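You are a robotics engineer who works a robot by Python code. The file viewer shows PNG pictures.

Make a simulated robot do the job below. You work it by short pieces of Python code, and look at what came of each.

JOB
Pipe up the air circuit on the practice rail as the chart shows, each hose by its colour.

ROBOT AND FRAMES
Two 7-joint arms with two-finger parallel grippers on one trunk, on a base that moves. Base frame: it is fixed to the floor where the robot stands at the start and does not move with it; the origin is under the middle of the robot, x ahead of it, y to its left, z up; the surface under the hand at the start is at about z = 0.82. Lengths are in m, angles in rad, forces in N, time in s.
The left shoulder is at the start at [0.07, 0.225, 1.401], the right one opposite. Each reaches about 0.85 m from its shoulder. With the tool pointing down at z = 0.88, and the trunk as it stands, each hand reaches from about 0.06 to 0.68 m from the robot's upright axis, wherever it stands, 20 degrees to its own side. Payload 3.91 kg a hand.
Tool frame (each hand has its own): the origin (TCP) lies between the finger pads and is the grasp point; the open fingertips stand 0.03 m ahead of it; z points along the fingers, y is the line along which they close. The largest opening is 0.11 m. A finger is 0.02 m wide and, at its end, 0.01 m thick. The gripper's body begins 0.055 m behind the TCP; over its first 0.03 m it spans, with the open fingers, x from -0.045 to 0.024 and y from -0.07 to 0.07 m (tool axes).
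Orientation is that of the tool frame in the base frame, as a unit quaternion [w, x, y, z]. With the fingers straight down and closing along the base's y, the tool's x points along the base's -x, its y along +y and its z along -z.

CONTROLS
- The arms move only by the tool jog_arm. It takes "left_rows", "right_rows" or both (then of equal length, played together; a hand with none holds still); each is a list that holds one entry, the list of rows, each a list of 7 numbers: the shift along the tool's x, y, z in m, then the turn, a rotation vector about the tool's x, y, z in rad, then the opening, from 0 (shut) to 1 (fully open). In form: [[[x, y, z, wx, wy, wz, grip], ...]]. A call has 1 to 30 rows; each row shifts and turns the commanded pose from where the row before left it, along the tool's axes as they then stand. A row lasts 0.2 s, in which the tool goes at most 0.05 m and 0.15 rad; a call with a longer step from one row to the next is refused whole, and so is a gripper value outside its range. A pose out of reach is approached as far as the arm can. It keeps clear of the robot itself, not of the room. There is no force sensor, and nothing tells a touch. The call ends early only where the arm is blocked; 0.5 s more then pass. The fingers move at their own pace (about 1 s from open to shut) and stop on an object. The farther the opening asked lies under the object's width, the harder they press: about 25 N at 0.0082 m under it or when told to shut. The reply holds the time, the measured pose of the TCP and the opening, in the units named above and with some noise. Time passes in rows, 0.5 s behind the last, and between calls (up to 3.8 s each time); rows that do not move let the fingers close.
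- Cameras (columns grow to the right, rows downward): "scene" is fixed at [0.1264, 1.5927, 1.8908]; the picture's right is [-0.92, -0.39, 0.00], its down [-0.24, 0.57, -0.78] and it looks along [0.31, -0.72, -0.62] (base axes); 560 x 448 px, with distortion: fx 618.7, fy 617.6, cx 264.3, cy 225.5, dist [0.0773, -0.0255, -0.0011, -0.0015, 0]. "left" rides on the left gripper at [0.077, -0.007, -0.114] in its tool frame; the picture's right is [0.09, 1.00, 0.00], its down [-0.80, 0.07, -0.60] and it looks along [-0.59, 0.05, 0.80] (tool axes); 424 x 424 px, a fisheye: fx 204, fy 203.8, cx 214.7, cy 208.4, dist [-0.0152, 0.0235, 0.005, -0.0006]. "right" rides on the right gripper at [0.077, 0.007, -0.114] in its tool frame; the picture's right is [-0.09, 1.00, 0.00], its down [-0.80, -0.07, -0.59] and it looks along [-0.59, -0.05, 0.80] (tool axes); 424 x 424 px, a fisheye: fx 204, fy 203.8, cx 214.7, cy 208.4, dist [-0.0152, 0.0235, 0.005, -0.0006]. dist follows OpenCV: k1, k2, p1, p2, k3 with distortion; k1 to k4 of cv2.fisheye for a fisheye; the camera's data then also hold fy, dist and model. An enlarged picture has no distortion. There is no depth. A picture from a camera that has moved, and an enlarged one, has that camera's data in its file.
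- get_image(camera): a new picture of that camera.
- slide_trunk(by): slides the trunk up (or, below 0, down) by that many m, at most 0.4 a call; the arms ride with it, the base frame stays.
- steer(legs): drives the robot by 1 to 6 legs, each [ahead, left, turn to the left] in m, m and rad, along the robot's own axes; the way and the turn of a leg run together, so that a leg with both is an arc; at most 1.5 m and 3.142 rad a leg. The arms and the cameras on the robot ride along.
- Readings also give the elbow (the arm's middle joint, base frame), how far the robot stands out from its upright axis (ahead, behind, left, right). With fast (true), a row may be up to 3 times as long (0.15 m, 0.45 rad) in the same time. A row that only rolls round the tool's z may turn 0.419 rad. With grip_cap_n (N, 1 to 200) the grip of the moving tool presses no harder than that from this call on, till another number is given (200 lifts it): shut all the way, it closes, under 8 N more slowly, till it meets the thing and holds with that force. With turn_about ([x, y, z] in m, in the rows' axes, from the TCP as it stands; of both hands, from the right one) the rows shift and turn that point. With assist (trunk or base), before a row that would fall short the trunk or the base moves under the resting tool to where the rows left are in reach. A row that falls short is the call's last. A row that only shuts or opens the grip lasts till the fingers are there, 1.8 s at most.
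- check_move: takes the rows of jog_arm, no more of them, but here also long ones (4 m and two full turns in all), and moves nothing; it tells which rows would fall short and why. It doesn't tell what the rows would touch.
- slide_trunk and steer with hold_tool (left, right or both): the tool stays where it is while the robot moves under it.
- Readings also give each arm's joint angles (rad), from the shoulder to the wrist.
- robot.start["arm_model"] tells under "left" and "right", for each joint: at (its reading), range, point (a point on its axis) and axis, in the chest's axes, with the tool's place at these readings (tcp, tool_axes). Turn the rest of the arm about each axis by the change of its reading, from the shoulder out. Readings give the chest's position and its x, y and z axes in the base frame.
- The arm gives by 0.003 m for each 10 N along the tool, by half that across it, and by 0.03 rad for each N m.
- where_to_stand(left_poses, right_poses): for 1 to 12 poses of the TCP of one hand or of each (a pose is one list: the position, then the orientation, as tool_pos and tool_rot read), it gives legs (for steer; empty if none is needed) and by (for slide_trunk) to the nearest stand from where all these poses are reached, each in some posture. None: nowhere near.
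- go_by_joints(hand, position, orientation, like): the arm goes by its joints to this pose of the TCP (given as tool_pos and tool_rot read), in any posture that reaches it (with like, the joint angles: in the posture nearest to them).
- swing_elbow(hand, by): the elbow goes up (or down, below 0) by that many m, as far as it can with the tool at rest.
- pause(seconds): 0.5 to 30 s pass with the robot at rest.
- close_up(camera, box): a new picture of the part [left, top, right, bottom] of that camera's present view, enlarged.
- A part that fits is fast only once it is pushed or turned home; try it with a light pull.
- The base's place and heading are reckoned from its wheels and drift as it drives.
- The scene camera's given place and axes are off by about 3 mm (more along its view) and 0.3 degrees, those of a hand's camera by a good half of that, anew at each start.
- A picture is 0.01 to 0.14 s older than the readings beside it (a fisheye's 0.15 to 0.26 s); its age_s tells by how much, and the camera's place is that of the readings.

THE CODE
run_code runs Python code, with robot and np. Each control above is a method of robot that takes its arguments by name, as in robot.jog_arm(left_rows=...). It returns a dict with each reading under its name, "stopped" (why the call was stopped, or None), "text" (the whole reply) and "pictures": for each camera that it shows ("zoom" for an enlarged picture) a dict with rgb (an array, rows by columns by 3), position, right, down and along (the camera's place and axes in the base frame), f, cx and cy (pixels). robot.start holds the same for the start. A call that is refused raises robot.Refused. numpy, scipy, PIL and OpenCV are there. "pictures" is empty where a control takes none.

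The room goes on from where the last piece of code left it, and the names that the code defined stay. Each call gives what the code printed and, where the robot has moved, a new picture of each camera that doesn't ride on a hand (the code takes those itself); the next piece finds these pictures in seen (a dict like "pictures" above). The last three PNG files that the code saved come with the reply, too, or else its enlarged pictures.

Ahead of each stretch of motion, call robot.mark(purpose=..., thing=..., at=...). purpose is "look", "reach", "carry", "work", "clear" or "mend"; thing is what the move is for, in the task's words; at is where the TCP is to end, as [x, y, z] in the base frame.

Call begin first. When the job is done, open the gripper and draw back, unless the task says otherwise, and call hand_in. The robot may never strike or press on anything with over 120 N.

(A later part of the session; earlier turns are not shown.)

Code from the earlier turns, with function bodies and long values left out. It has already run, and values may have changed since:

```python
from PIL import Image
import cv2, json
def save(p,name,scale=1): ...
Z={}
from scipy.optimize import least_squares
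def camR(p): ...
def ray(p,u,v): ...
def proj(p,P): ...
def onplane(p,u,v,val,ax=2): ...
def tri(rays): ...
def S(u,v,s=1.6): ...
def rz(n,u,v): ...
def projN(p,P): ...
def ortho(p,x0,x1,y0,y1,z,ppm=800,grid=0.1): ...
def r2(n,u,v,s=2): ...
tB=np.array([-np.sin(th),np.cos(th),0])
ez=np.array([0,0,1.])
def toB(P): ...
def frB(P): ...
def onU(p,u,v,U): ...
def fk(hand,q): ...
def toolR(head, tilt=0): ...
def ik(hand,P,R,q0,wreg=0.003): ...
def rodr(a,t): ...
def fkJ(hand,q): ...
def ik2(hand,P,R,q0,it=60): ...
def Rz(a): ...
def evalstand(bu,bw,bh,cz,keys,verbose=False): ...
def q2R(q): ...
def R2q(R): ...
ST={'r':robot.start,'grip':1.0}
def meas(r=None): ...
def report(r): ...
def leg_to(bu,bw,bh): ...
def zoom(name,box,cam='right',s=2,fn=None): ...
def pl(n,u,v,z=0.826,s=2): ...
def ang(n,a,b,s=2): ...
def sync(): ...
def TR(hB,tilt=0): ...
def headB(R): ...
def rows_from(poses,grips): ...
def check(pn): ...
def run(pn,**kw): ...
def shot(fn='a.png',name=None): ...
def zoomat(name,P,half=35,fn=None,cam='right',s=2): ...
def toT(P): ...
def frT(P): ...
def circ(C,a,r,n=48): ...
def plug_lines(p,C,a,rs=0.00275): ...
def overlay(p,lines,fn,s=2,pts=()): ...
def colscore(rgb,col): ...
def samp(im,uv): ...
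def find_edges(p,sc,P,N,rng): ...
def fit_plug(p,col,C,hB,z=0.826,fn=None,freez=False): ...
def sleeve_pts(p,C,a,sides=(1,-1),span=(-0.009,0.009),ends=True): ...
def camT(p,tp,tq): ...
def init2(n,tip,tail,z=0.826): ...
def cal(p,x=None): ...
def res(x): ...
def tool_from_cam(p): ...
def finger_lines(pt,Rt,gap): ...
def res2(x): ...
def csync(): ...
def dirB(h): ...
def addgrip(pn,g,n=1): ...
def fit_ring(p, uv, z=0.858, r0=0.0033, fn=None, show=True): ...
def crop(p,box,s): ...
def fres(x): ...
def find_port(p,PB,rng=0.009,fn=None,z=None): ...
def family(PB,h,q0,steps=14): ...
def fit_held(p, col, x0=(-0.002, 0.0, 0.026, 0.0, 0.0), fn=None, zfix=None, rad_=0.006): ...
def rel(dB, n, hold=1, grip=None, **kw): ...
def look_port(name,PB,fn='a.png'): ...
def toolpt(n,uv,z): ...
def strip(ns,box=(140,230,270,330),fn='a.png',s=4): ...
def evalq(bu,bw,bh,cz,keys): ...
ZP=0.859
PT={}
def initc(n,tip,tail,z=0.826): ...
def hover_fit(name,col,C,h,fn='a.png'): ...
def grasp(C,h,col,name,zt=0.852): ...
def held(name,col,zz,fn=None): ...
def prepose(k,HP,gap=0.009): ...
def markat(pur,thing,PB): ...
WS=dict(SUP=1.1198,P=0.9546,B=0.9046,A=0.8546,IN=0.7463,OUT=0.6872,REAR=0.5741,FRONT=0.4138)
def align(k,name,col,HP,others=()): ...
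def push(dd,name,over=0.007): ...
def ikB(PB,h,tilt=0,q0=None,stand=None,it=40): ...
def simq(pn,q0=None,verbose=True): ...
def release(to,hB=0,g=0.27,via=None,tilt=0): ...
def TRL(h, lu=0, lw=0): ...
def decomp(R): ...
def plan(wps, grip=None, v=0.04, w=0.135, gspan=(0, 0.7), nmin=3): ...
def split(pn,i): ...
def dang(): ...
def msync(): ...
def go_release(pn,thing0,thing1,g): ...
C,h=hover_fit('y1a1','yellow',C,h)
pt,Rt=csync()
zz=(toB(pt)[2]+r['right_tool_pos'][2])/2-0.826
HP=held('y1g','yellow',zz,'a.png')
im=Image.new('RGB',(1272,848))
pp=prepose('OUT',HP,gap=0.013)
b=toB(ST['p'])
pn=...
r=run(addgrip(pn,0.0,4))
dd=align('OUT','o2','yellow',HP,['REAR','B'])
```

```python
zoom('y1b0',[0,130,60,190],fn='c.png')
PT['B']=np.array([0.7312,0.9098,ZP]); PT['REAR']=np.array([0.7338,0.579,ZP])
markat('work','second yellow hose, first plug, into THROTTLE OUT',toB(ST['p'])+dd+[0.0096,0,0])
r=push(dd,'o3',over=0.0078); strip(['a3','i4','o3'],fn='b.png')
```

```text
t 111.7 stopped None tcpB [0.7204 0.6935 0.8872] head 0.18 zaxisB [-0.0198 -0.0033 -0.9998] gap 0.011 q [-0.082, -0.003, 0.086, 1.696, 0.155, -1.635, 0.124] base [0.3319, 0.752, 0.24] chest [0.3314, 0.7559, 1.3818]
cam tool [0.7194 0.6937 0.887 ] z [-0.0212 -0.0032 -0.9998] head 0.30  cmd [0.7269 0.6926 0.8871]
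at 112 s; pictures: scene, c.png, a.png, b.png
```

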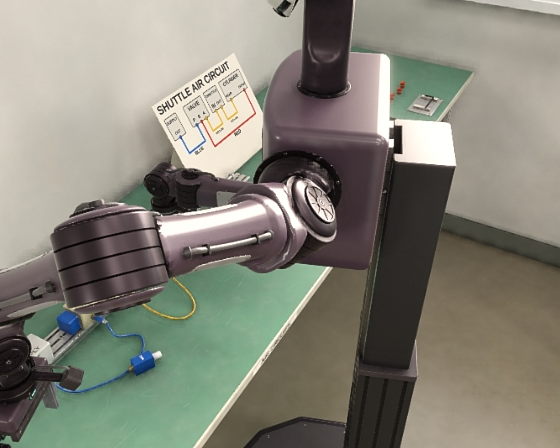

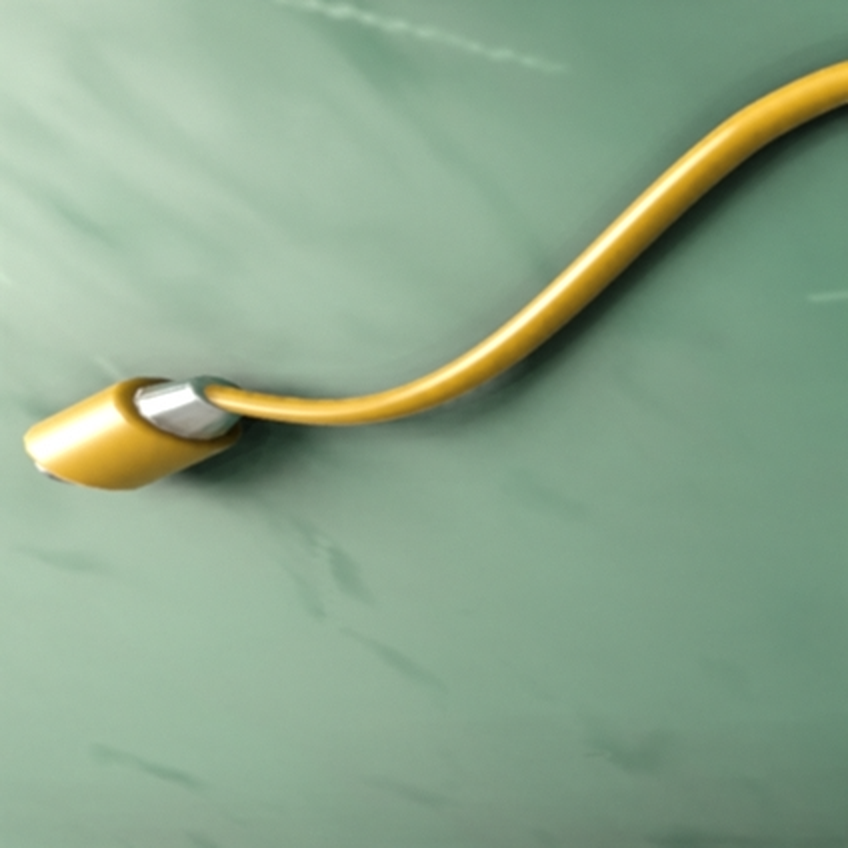

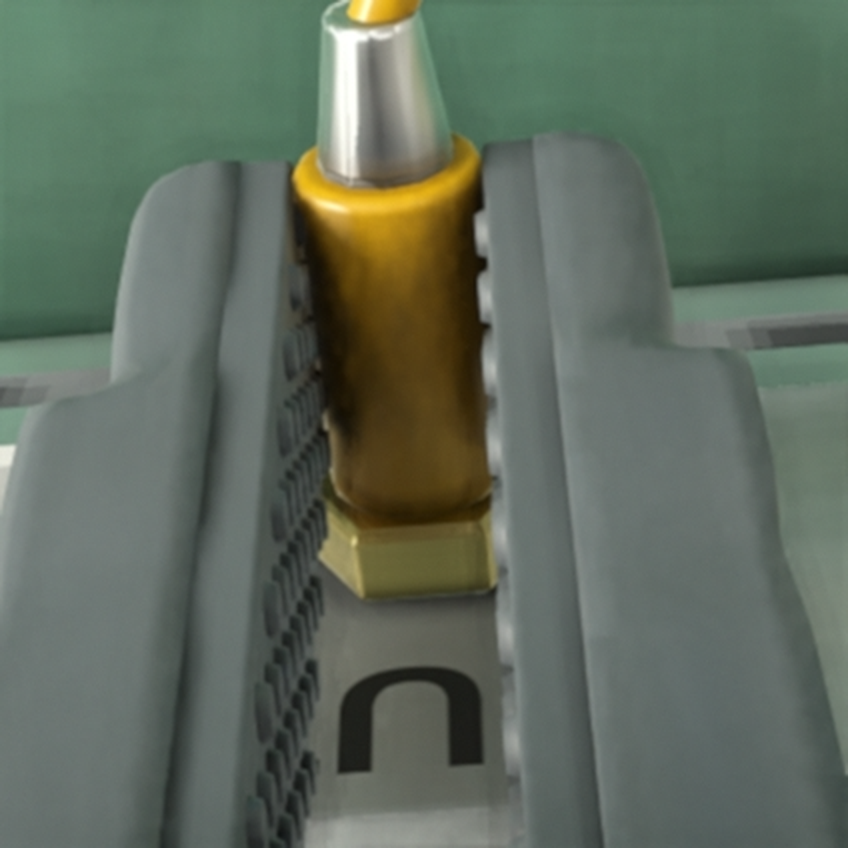

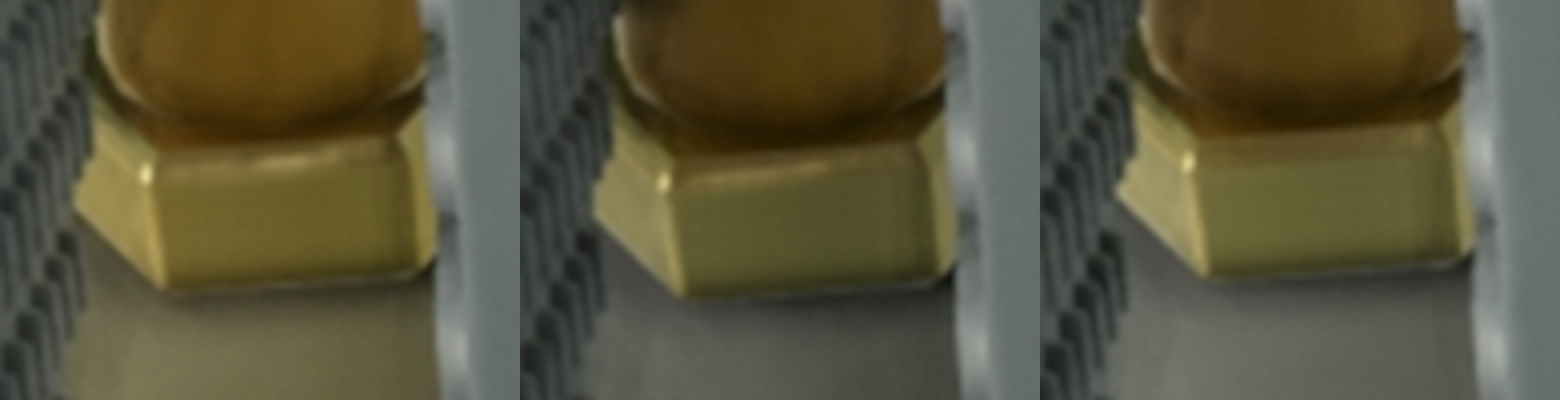

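```python
r=rel([-0.0098,0,0],3,2); look_port('o4',None,None); strip(['o3','o4'],fn='b.png')
C,h=initc('y1b0',(55,467),(213,393)); print(C,h); C,h=fit_plug(cal(Z['y1b0']),'yellow',C,h,fn='a.png')
g=C-0.002*dirB(h); g[2]=0.893; ST['h']=0
pn=release(g,h,via=[([0.705,0.65,0.922],-10,8,0),([0.67,0.48,0.915],h+20,4,-2)]); check(pn)
```

```text
t 112.8 stopped None tcpB [0.72   0.6928 0.8869] head 0.18 zaxisB [ 0.002   0.0001 -1.    ] gap 0.011 q [-0.112, -0.003, 0.077, 1.73, 0.161, -1.614, 0.131] base [0.3325, 0.752, 0.24] chest [0.3359, 0.7544, 1.3811]
cam tool [0.7181 0.6929 0.8874] z [ 0.0021 -0.0029 -1.    ] head 0.24  cmd [0.7171 0.6926 0.8871]
len 0.04224454950255559
[0.6376 0.4112 0.826 ] -77.73654677696172
plug B [0.6381 0.4109 0.826 ] head -77.14 rms 1.21
14 rows; max step 0.0294 0.128
every row is in reach
at 113 s; pictures: scene, b.png, a.png
```

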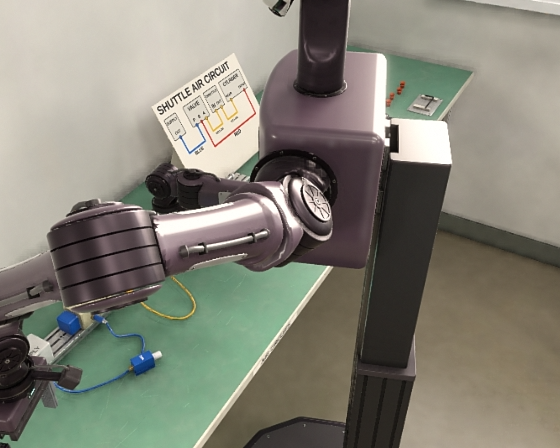

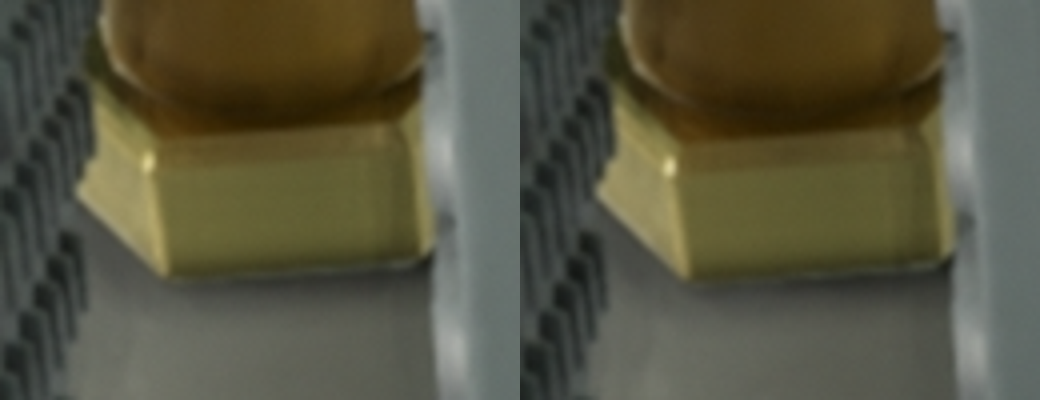

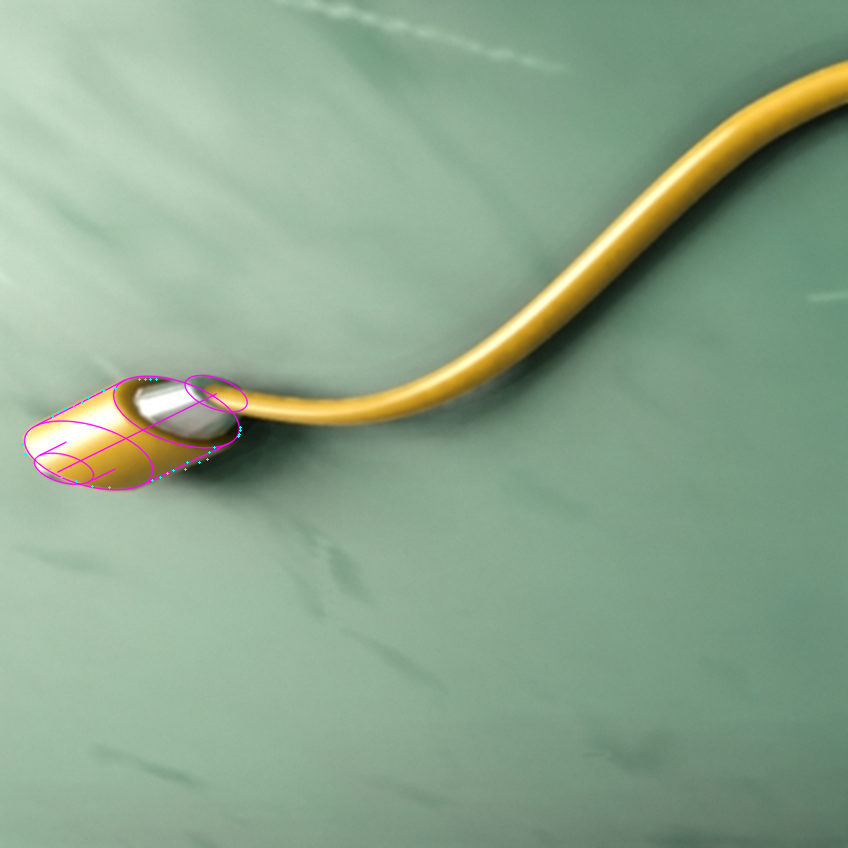

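```python
r=go_release(pn,'second yellow hose, first plug','second yellow hose, second plug',g)
Z['v20']=shot('b.png'); C,h=hover_fit('y1b1','yellow',C,h)
```

```text
t 114.2 stopped None tcpB [0.7166 0.6916 0.8864] head 0.18 zaxisB [ 0.002   0.0001 -1.    ] gap 0.0299 q [-0.115, -0.002, 0.075, 1.731, 0.161, -1.613, 0.131] base [0.332, 0.752, 0.24] chest [0.3368, 0.7552, 1.3815]
err tool [ 0.0005 -0.001   0.0007] rot [-0.0046 -0.003  -0.0016]
t 117.6 stopped None tcpB [0.6397 0.4113 0.8934] head -77.12 zaxisB [ 0.0028  0.0005 -1.    ] gap 0.0299 q [-0.131, -0.12, 0.874, 1.803, 0.517, -1.628, 0.321] base [0.3321, 0.752, 0.24] chest [0.3348, 0.7536, 1.3813]
err tool [-0.0019  0.0016 -0.0004] rot [-0.0028 -0.0001 -0.0004]
cam tool B [0.6384 0.4128 0.8918] head -77.10 z [ 0.0008  0.0006 -1.    ]
plug B [0.6369 0.4203 0.826 ] head -80.27 rms 1.73
in tool [0.0076 0.0001 0.0658]
at 118 s; pictures: scene, b.png, a.png
```

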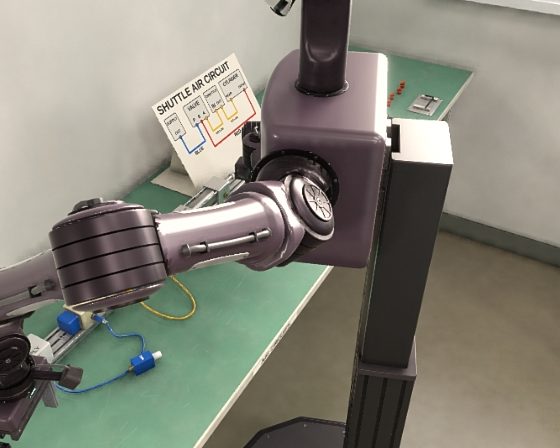

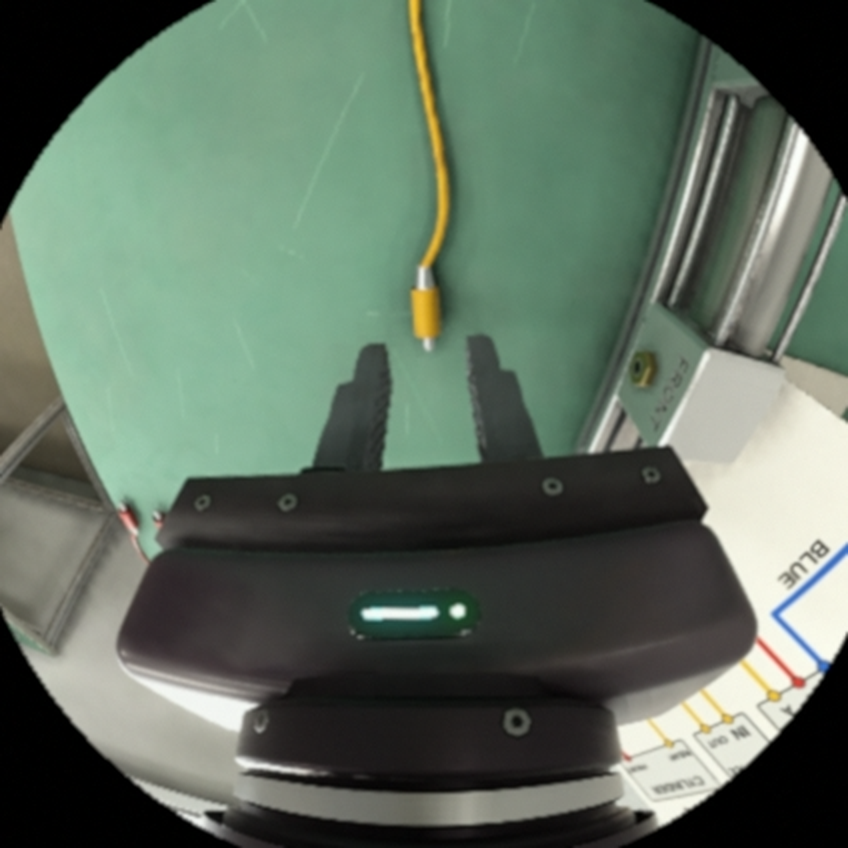

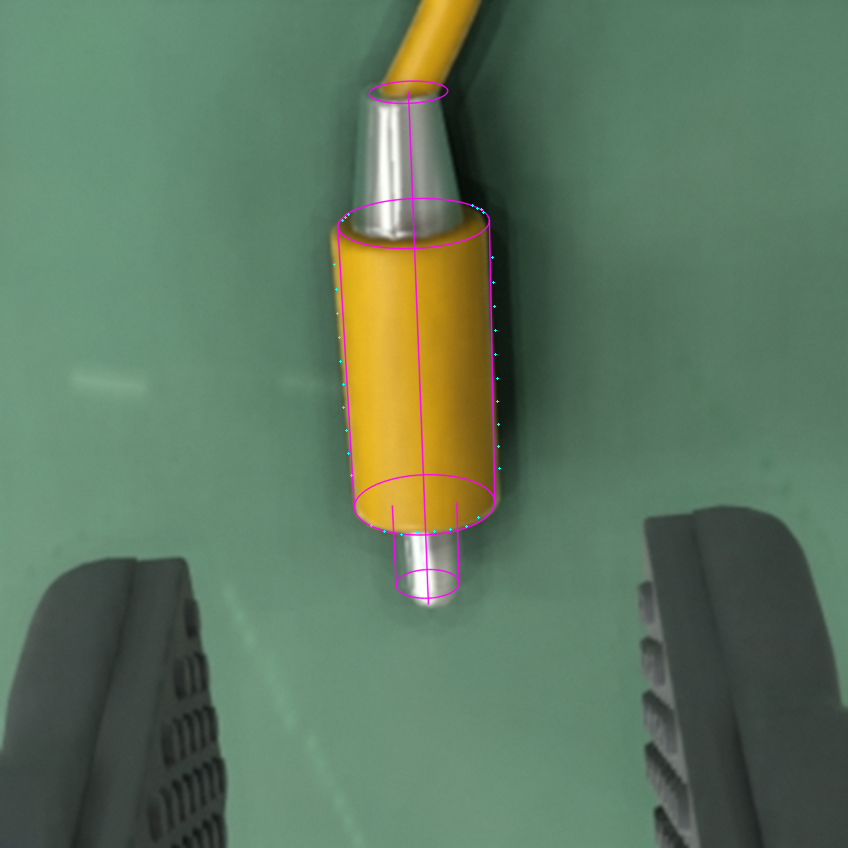

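```python
def grasp(C,h,col,name,zt=0.8516):
    ST['p'][2]=(ST['p'][2]+ST['r']['right_tool_pos'][2])/2
    g=np.array(C)-0.002*dirB(h); g[2]=zt
    h=h+360*np.round((ST['h']-h)/360)
    pn=plan([(g,h)],v=0.015); addgrip(pn,ST['grip']); addgrip(pn,0.0,2)
    t=robot.check_move(right_rows=[pn['rows']])['text']; print(t); assert 'every row' in t
    r=run(pn); pt,Rt=csync(); zz=(toB(pt)[2]+r['right_tool_pos'][2])/2-0.826
    zoomat(name,pt+Rt@[0,0,0.025],35); print('plug depth in tool',zz)
    return held(name,col,zz,'a.png')
z=zoomat('vF',frB(PT['FRONT']),25); PT['FRONT'],_,_=find_port(cal(z),PT['FRONT'],rng=0.006)
HP=grasp(C,-79.6,'yellow','y1bg')
pp=prepose('REAR',HP,gap=0.010); b=toB(ST['p'])
pn=plan([(b+[0.002,0.004,0.028],ST['h']+4),([0.665,0.53,0.897],-25,2,0),(pp+[-0.014,-0.002,0.002],0),(pp,0)],v=0.03); check(pn)
```

```text
ring B [0.7328 0.4231 0.859 ] r 0.00359 rms 0.16
every row is in reach
t 120.1 stopped None tcpB [0.6367 0.4228 0.8499] head -79.54 zaxisB [-0.0032  0.0024 -1.    ] gap 0.0107 q [-0.087, -0.169, 0.902, 1.698, 0.52, -1.506, 0.326] base [0.3321, 0.752, 0.24] chest [0.3349, 0.7535, 1.3813]
err tool [0.0006 0.0002 0.0017] rot [ 0.0028  0.0029 -0.001 ]
cam tool B [0.6363 0.4232 0.8499] head -79.48 z [-0.0054  0.0042 -1.    ]
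plug depth in tool 0.023921606894370506
held [-0.0047  0.0002] 0.023921606894370506 res [ 2.  -1.  -0.   1.2  1.2  1.9  2.2  2.4  2.6  2.6  2.6 -0.2  0.2  0.7  0.7  0.5  0.6]
13 rows; max step 0.0188 0.132
every row is in reach
at 120 s; pictures: scene, a.png
```

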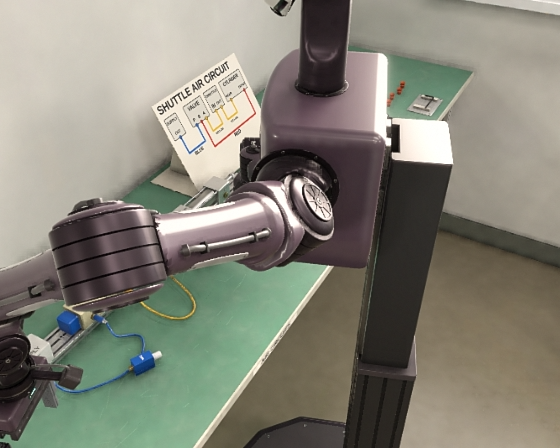

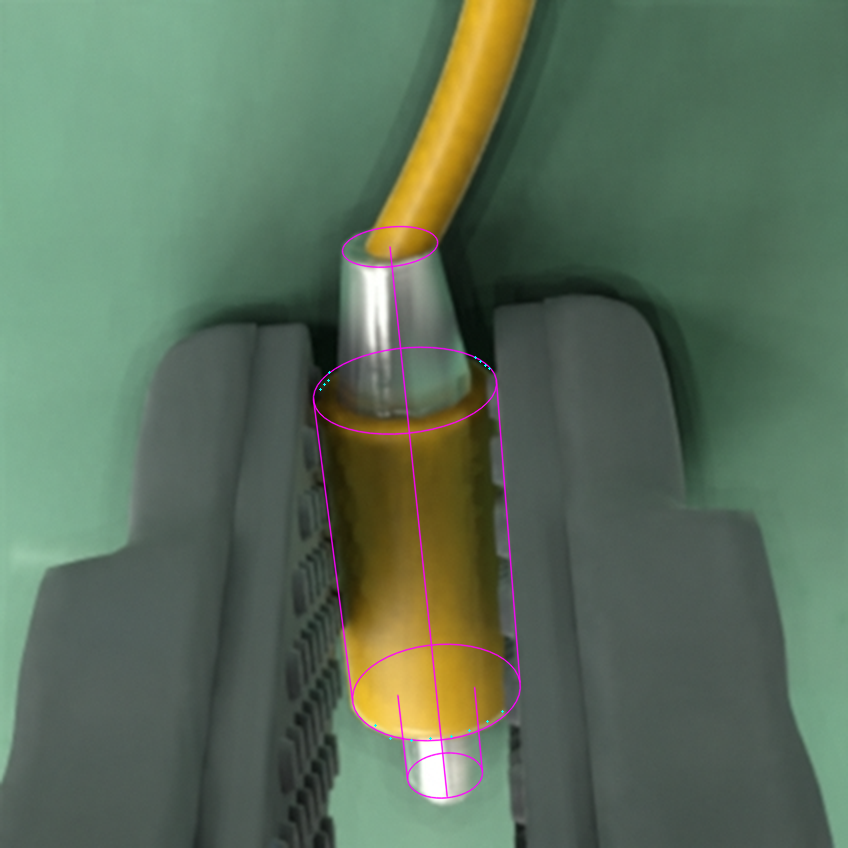

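```python
HP[2]=0.0243
markat('carry','second yellow hose, second plug, to CYLINDER REAR',pp)
r=run(addgrip(pn,0.0,4)); Z['v21']=shot('b.png')
dd=align('REAR','e2','yellow',HP,['FRONT'])
```

```text
t 123.6 stopped None tcpB [0.6979 0.576  0.8847] head -0.39 zaxisB [ 0.0081 -0.0015 -1.    ] gap 0.0107 q [-0.197, -0.093, 0.431, 1.817, 0.075, -1.59, -0.141] base [0.3321, 0.752, 0.24] chest [0.3352, 0.7539, 1.3813]
err tool [-0.0003 -0.0029 -0.0018] rot [ 0.0015 -0.0081  0.0068]
cam tool B [0.6979 0.5776 0.885 ] head -0.24 z [ 0.008  -0.0025 -1.    ]
held [-0.005  0.   ] 0.0243 res [2.6 2.6 2.6 2.6 2.6 2.6 2.5 2.5 2.5 2.5 2.5 2.2 1.9 2.4 2.4 1.9 0.1]
ring B [0.7343 0.5802 0.859 ] r 0.00326 rms 1.12
z ring 0.8450
ring B [0.7354 0.418  0.859 ] r 0.00363 rms 0.13
z from FRONT 0.8606 rail heading 0.39
port [0.7377 0.58   0.8549] tip [0.7246 0.5774 0.8609] diff [ 0.0131  0.0026 -0.006 ]
at 124 s; pictures: scene, b.png, a.png
```

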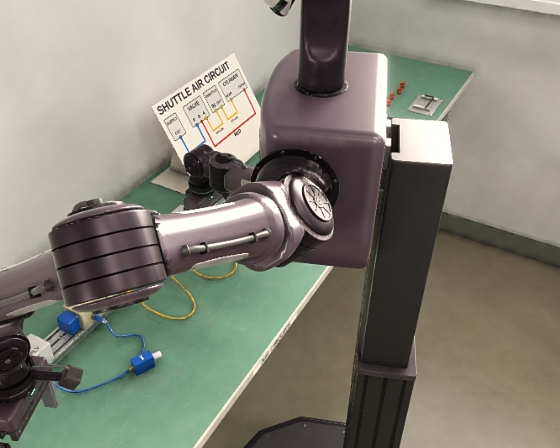

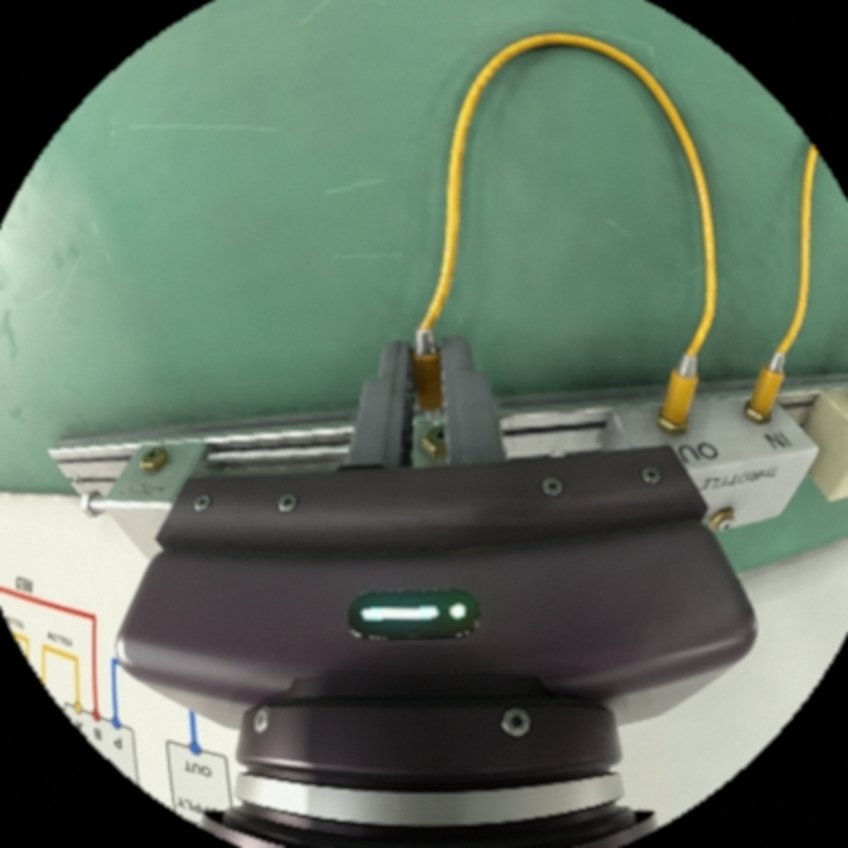

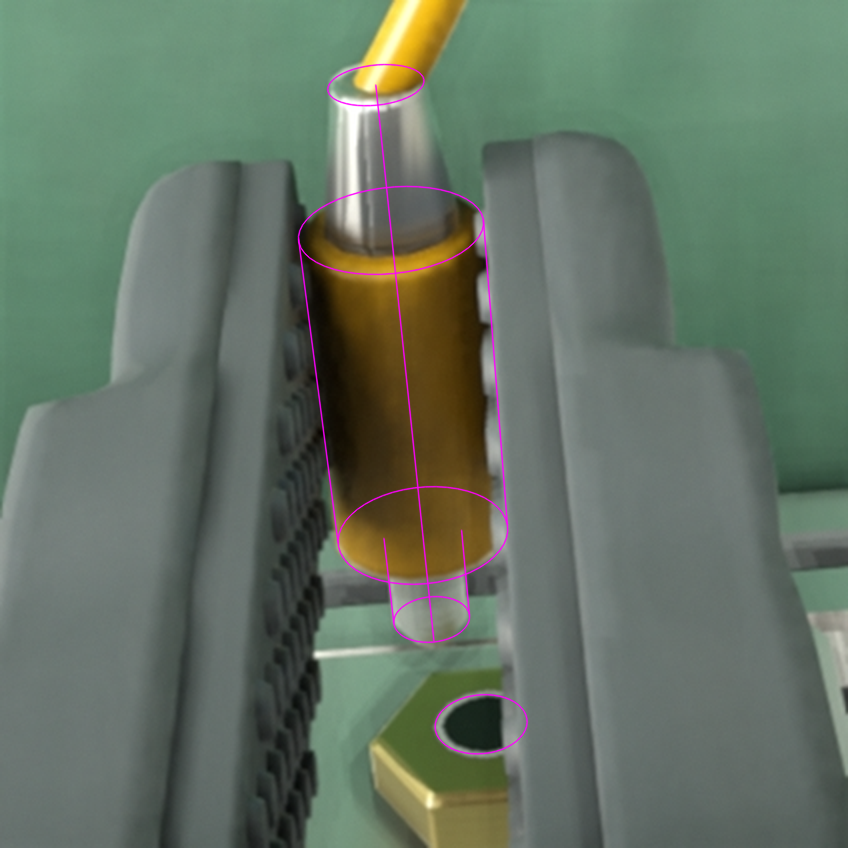

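```python
def fit_arc(p,uv,z,xmin,xmax,r0=0.00359,fn=None):
    lum=cv2.GaussianBlur(p['rgb'].astype(np.float32)[...,[0,2]].mean(2),(0,0),0.5)
    x=toB(onplane(p,*uv,z))[:2]; t=np.linspace(0,2*np.pi,48,endpoint=False); D=np.outer(np.cos(t),tB)+np.outer(np.sin(t),ez)
    pts=lambda x: frB([x[0],x[1],z])+r0*D
    for rng in (4,3,2,2):
        uvs=projN(p,pts(x)); tg=np.roll(uvs,-1,0)-np.roll(uvs,1,0); n=np.c_[tg[:,1],-tg[:,0]]; n/=np.linalg.norm(n,axis=1)[:,None]
        ts=np.arange(-rng,rng+.01,0.2); pr=samp(lum,uvs[:,None]+ts[None,:,None]*n[:,None]); pr=np.maximum(pr-np.percentile(pr,60,axis=1)[:,None],0)**2+1e-6
        E=uvs+((pr*ts).sum(1)/pr.sum(1))[:,None]*n; w=(uvs[:,0]>xmin)&(uvs[:,0]<xmax)
        s=least_squares(lambda x:((projN(p,pts(x))-E)*n).sum(1)[w],x,loss='soft_l1',f_scale=0.3,x_scale=1e-3); x=s.x
    if fn: overlay(p,[pts(x)],fn,pts=E[w])
    print('arc rms',np.sqrt(np.mean(s.fun**2))); return np.r_[x,z]
p=cal(Z['e2']); Pp=fit_arc(p,S(485.5,723,2),0.860,0,247,fn='a.png')
Pf,_,_=find_port(cal(Z['e2FRONT']),[0.7354,0.418,0.860],rng=0.004); cz_=toB(p['position'])[2]
zo=0.860+(cz_-0.86)*(1-(WS['REAR']-WS['FRONT'])/np.linalg.norm(Pf-Pp)); print(Pp,Pf,zo)
Pp=toB(onplane(p,*proj(p,frB(Pp)),0.8604)); pt,Rt=csync(); tip=toB(pt+Rt@np.array([-0.005-0.0215,0,0.0243])); dd=Pp-tip; print(dd)
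```

```text
arc rms 0.1746654977705719
ring B [0.7346 0.4192 0.86  ] r 0.00361 rms 0.13
[0.7335 0.5806 0.86  ] [0.7346 0.4192 0.86  ] 0.8609681963014387
cam tool B [0.6979 0.5776 0.885 ] head -0.24 z [ 0.008  -0.0025 -1.    ]
[ 0.0086  0.0033 -0.0005]
at 124 s; pictures: a.png
```

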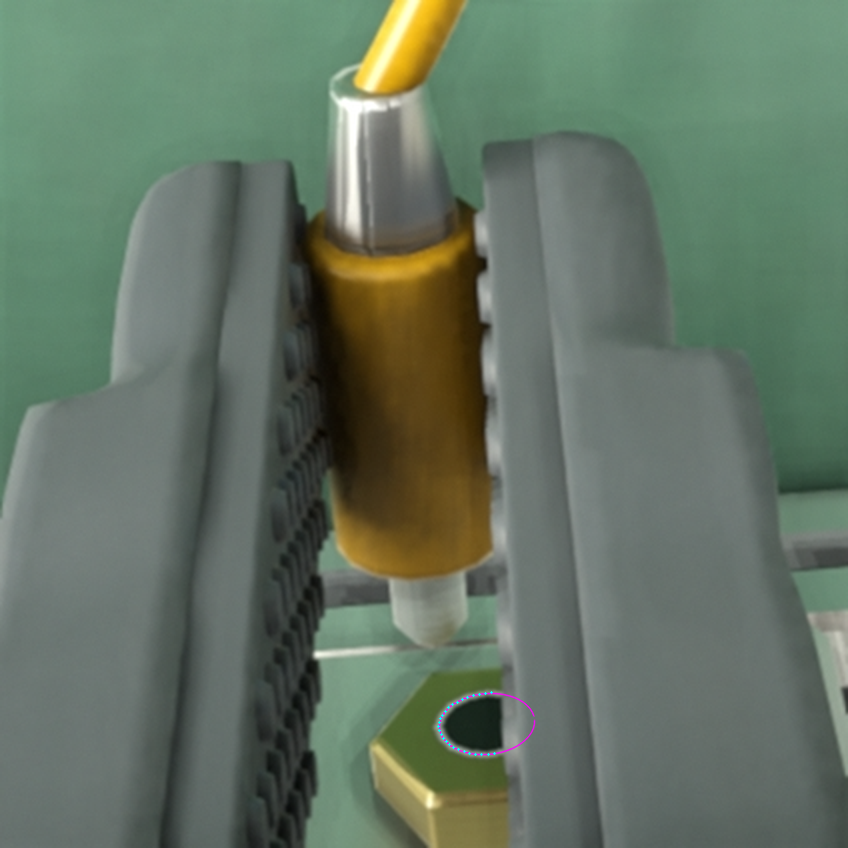

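```python
PT['FRONT']=np.array([0.7346,0.4195,ZP])
markat('work','second yellow hose, second plug, into CYLINDER REAR',toB(ST['p'])+dd+[0.0096,0,0])
r=push(dd,'e3',over=0.0078); 
im=Image.new('RGB',(1040,400)); im.paste(crop(Z['o3'],(140,230,270,330),4),(0,0)); im.paste(crop(Z['e3'],(140,258,270,358),4),(520,0)); im.save('b.png')
```

```text
t 126.0 stopped None tcpB [0.7166 0.58   0.8851] head -0.27 zaxisB [-0.0122  0.0033 -0.9999] gap 0.0107 q [-0.12, -0.054, 0.426, 1.733, 0.075, -1.616, -0.133] base [0.3319, 0.752, 0.24] chest [0.3303, 0.7556, 1.3818]
cam tool [0.7156 0.5799 0.8847] z [-0.0147 -0.0001 -0.9999] head -0.09  cmd [0.7239 0.5808 0.8845]
at 126 s; pictures: scene, a.png, b.png
```

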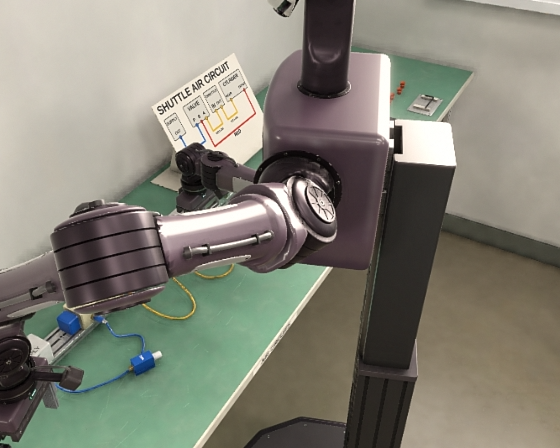

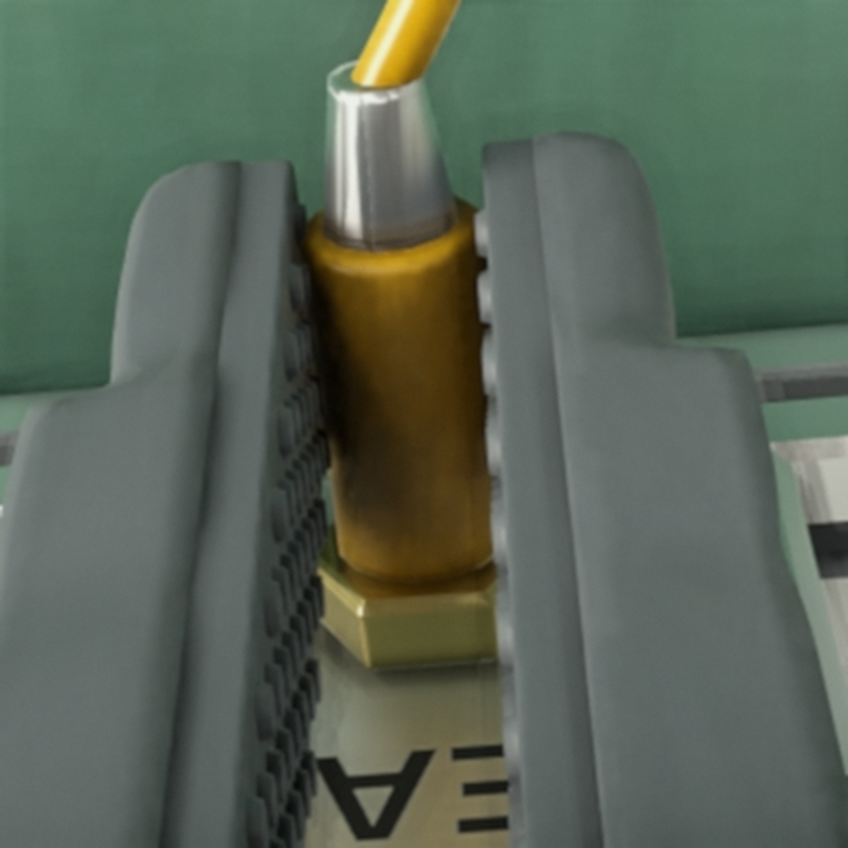

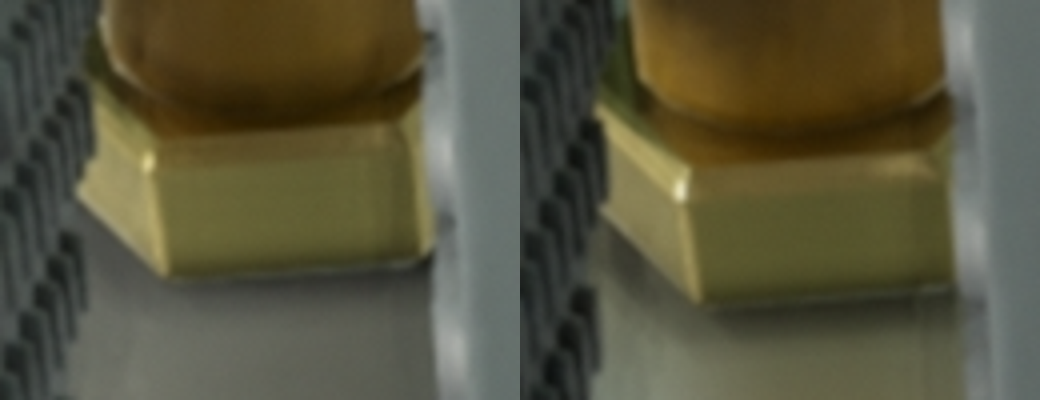

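```python
def corner(n,uv):
    g=cv2.GaussianBlur(Z[n]['rgb'].astype(np.float32).mean(2),(0,0),0.8); u,v=int(uv[0]/2),int(uv[1]/2); w=g[v-5:v+6,u-5:u+6]; k=np.unravel_index(w.argmax(),w.shape)
    ww=np.maximum(w-w.max()*0.93,0); yy,xx=np.mgrid[:11,:11]; return ((u-5+(xx*ww).sum()/ww.sum())*2+.5,(v-5+(yy*ww).sum()/ww.sum())*2+.5)
def seat(n,col,zz,uv):
    import io,contextlib
    with contextlib.redirect_stdout(io.StringIO()): hp=held(n,col,zz)
    c=corner(n,uv); P=toolpt(n,c,zz-0.008); print(n,'corner px',np.round(c,1),'sleeve centre to corner %.2f mm'%((hp[0]-P[0])*1e3),'dy %.2f'%(P[1]*1e3),hp)
seat('h8','blue',0.026,(356,578));seat('h10','blue',0.026,(353,554)); seat('p3','blue',0.0255,(355,559)); seat('a3','yellow',0.0266,(353,548)); seat('i4','yellow',0.0258,(352,551)); seat('o3','yellow',0.0273,(355,541)); seat('e3','yellow',0.0243,(361,609))
```

```text
h8 corner px [354. 577.] sleeve centre to corner 13.78 mm dy -4.59 [-0.002  -0.0001  0.026 ]
h10 corner px [351.6 554.5] sleeve centre to corner 11.83 mm dy -4.56 [-0.0021 -0.0002  0.026 ]
p3 corner px [354.1 558.8] sleeve centre to corner 11.73 mm dy -4.38 [-0.0022 -0.0001  0.0255]
a3 corner px [352.5 547.1] sleeve centre to corner 11.44 mm dy -4.49 [-0.0023 -0.0001  0.0266]
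i4 corner px [351.2 551.3] sleeve centre to corner 11.71 mm dy -4.54 [-0.0018 -0.0001  0.0258]
o3 corner px [353.3 541.4] sleeve centre to corner 11.68 mm dy -4.45 [-0.0021 -0.0001  0.0273]
e3 corner px [359.4 610.6] sleeve centre to corner 11.24 mm dy -4.36 [-0.0062 -0.0003  0.0243]
at 126 s; pictures: none, as the robot has not moved
```

```python
r=rel([0.002,0,0],1,2); look_port('e4',None,None); strip(['e3','e4'],box=(140,258,270,358),fn='b.png')
print(corner('e3',(361,609)),corner('e4',(361,607)))
```

```text
t 126.7 stopped None tcpB [0.7169 0.58   0.8849] head -0.05 zaxisB [-0.016  -0.001  -0.9999] gap 0.0107 q [-0.115, -0.049, 0.422, 1.726, 0.077, -1.621, -0.129] base [0.332, 0.752, 0.238] chest [0.33, 0.7561, 1.3808]
cam tool [0.715  0.582  0.8834] z [-0.0188  0.0004 -0.9998] head -0.18  cmd [0.7259 0.5808 0.8845]
(np.float64(359.40539811160136), np.float64(610.5809027085995)) (np.float64(358.22379764943094), np.float64(609.5661669784896))
at 127 s; pictures: scene, b.png
```

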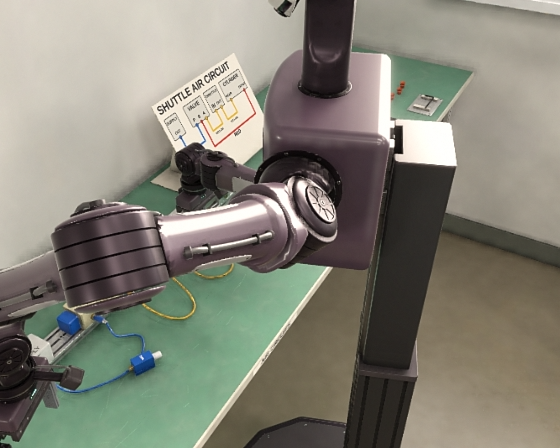

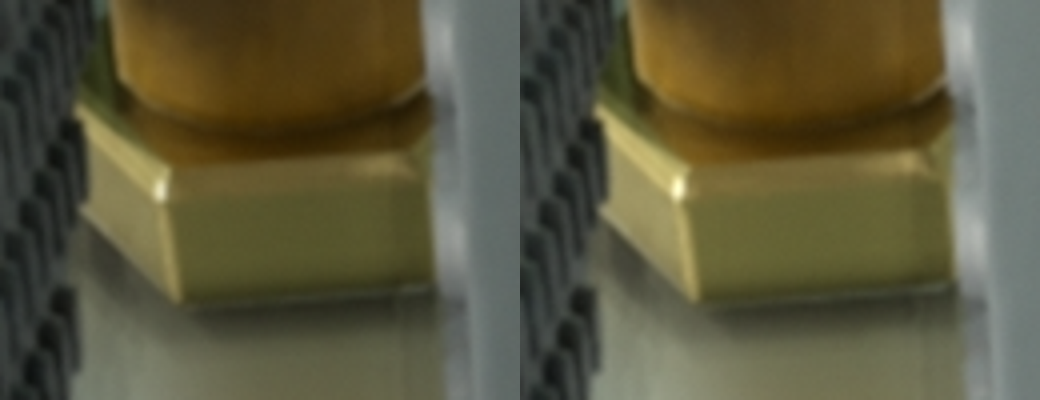

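```python
r=rel([-0.012,0,0],3,2); look_port('e5',None,None); print(corner('e5',(361,607))); strip(['e4','e5'],box=(140,258,270,358),fn='b.png')
Ci,hi=initc('redmid',(593,322),(661,600)); Co,ho=initc('redmid',(312,320),(420,597)); print(Ci,hi,Co,ho)
Ci,hi=fit_plug(cal(Z['redmid']),'red',Ci,hi,fn='a.png'); Co,ho=fit_plug(cal(Z['redmid']),'red',Co,ho)
C,h=Ci.copy(),hi
g=C-0.002*dirB(h); g[2]=0.893; ST['h']=0
pn=release(g,h,via=[([0.70,0.53,0.922],8,9,-3),([0.60,0.33,0.92],45,5,-5),([0.48,0.225,0.91],78,1,-2)]); check(pn); simq(pn);
```

```text
t 127.8 stopped None tcpB [0.7168 0.5816 0.8835] head -0.04 zaxisB [ 0.0102 -0.0034 -0.9999] gap 0.0107 q [-0.15, -0.068, 0.422, 1.77, 0.077, -1.592, -0.133] base [0.3325, 0.7519, 0.24] chest [0.337, 0.7532, 1.3809]
cam tool [0.7148 0.5805 0.8836] z [ 0.009  -0.0026 -1.    ] head -0.05  cmd [0.7139 0.5808 0.8845]
(np.float64(358.13419741492976), np.float64(613.8265042242159))
len 0.04223969224762163
len 0.04195477318731271
[0.4321 0.2096 0.826 ] 88.09420660477609 [0.3929 0.2101 0.826 ] 89.29060137159674
plug B [0.4329 0.2108 0.826 ] head 86.82 rms 1.50
plug B [0.3934 0.2116 0.826 ] head 88.69 rms 1.42
16 rows; max step 0.0397 0.134
every row is in reach
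1 [0.714 0.581 0.884] 0 [-0.15 -0.06  0.4   1.77  0.08 -1.6  -0.12] elbow [ 0.038 -0.217 -0.299]
2 [0.713 0.581 0.902] 0 [-0.15 -0.05  0.4   1.81  0.08 -1.66 -0.12] elbow [ 0.039 -0.218 -0.299]
3 [0.708 0.562 0.918] 3 [-0.21 -0.08  0.44  1.91  0.05 -1.61 -0.18] elbow [ 0.021 -0.213 -0.297]
4 [0.7   0.528 0.922] 9 [-0.26 -0.13  0.55  1.97 -0.02 -1.52 -0.32] elbow [ 0.007 -0.198 -0.294]
5 [0.686 0.491 0.922] 15 [-0.23 -0.18  0.71  1.98 -0.11 -1.52 -0.5 ] elbow [ 0.013 -0.186 -0.293]
6 [0.671 0.454 0.922] 21 [-0.19 -0.21  0.87  1.97 -0.2  -1.53 -0.68] elbow [ 0.024 -0.178 -0.294]
7 [0.654 0.418 0.921] 27 [-0.13 -0.23  1.03  1.95 -0.29 -1.54 -0.86] elbow [ 0.038 -0.176 -0.295]
8 [0.635 0.383 0.921] 34 [-0.07 -0.22  1.18  1.92 -0.37 -1.56 -1.03] elbow [ 0.053 -0.18  -0.297]
9 [0.614 0.35  0.92 ] 40 [-0.02 -0.19  1.32  1.89 -0.46 -1.57 -1.21] elbow [ 0.065 -0.19  -0.298]
10 [0.591 0.318 0.92 ] 48 [ 0.02 -0.15  1.46  1.84 -0.55 -1.59 -1.39] elbow [ 0.075 -0.203 -0.299]
11 [0.566 0.29  0.918] 55 [ 0.05 -0.09  1.58  1.79 -0.63 -1.61 -1.56] elbow [ 0.082 -0.219 -0.3  ]
12 [0.54  0.265 0.917] 63 [ 0.07 -0.03  1.7   1.73 -0.71 -1.63 -1.73] elbow [ 0.085 -0.237 -0.3  ]
13 [0.511 0.243 0.914] 71 [ 0.07  0.03  1.8   1.67 -0.79 -1.65 -1.88] elbow [ 0.083 -0.256 -0.299]
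14 [0.479 0.224 0.91 ] 78 [ 0.05  0.09  1.9   1.6  -0.87 -1.66 -2.04] elbow [ 0.076 -0.273 -0.297]
15 [0.449 0.213 0.9  ] 84 [ 0.02  0.13  1.98  1.52 -0.92 -1.65 -2.15] elbow [ 0.064 -0.283 -0.295]
16 [0.433 0.209 0.893] 87 [-0.01  0.14  2.01  1.48 -0.95 -1.64 -2.2 ] elbow [ 0.055 -0.288 -0.294]
at 128 s; pictures: scene, b.png, a.png
```

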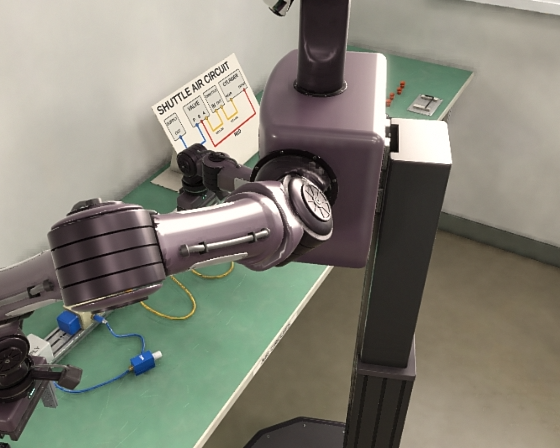

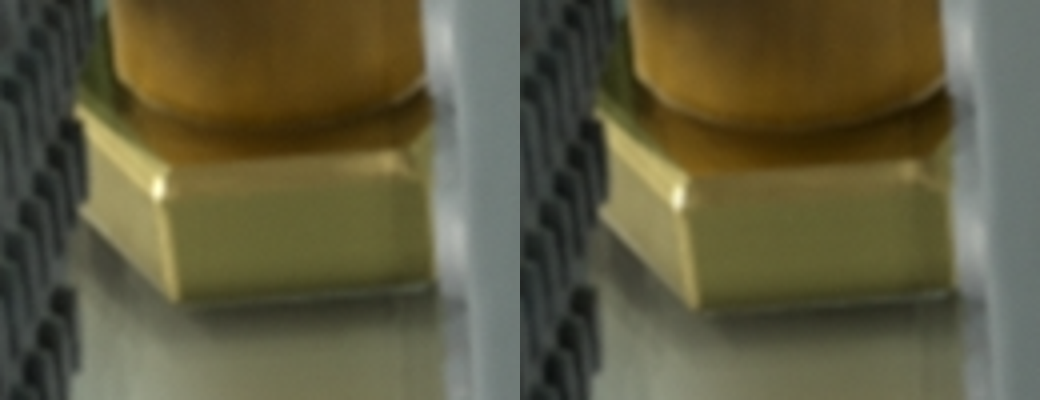

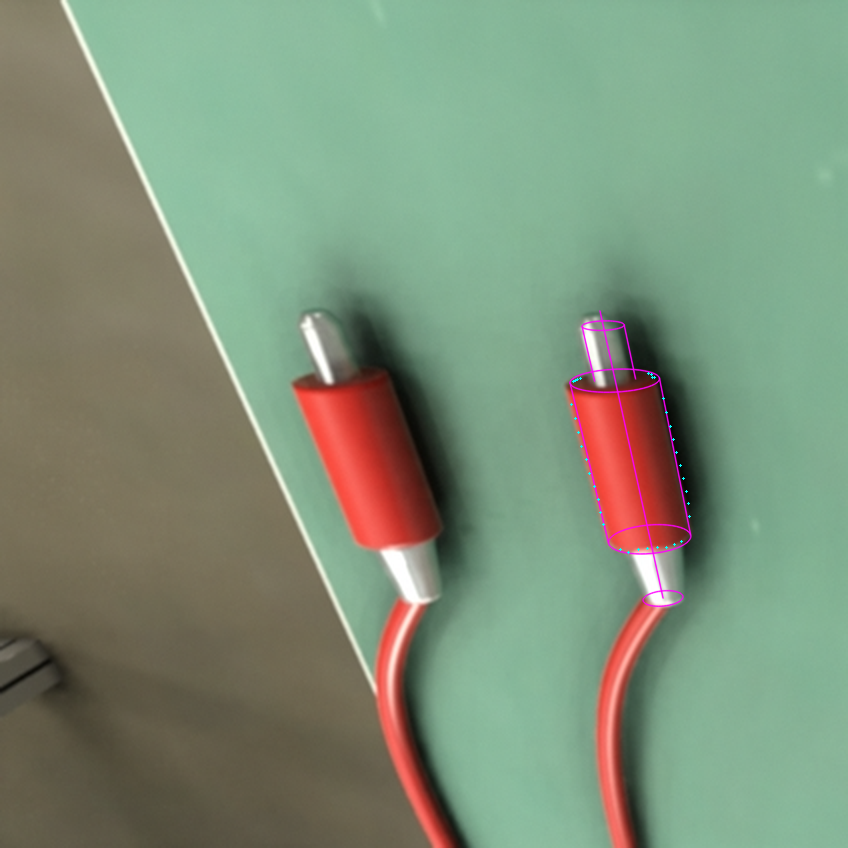

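```python
h=89.0; g=C-0.002*dirB(h); g[2]=0.893
pn=release(g,h,via=[([0.70,0.53,0.922],8,9,-3),([0.60,0.33,0.92],45,5,-5),([0.48,0.225,0.91],78,1,-2)]); check(pn)
r=go_release(pn,'second yellow hose, second plug','red hose, first plug',g)
Z['v22']=shot('b.png'); C,h=hover_fit('r1a','red',C,h)
```

```text
17 rows; max step 0.0374 0.126
every row is in reach
t 128.8 stopped None tcpB [0.7144 0.5793 0.8831] head -0.16 zaxisB [ 0.0005 -0.008  -1.    ] gap 0.0301 q [-0.152, -0.061, 0.415, 1.766, 0.079, -1.597, -0.126] base [0.332, 0.752, 0.24] chest [0.3349, 0.7539, 1.3814]
err tool [-0.0006 -0.0015  0.0014] rot [ 0.0055  0.0075 -0.0015]
t 134.0 stopped None tcpB [0.4351 0.2077 0.8923] head 89.11 zaxisB [ 0.  0. -1.] gap 0.0301 q [-0.037, 0.202, 2.037, 1.395, -1.211, -1.632, -2.002] base [0.3321, 0.752, 0.24] chest [0.3344, 0.7518, 1.3812]
err tool [ 0.001  -0.0023  0.0007] rot [-0.      0.     -0.0018]
cam tool B [0.4351 0.207  0.8919] head 89.18 z [ 0.0002  0.0002 -1.    ]
plug B [0.4336 0.2097 0.826 ] head 88.08 rms 1.24
in tool [-0.0027  0.0016  0.0659]
at 134 s; pictures: scene, b.png, a.png
```

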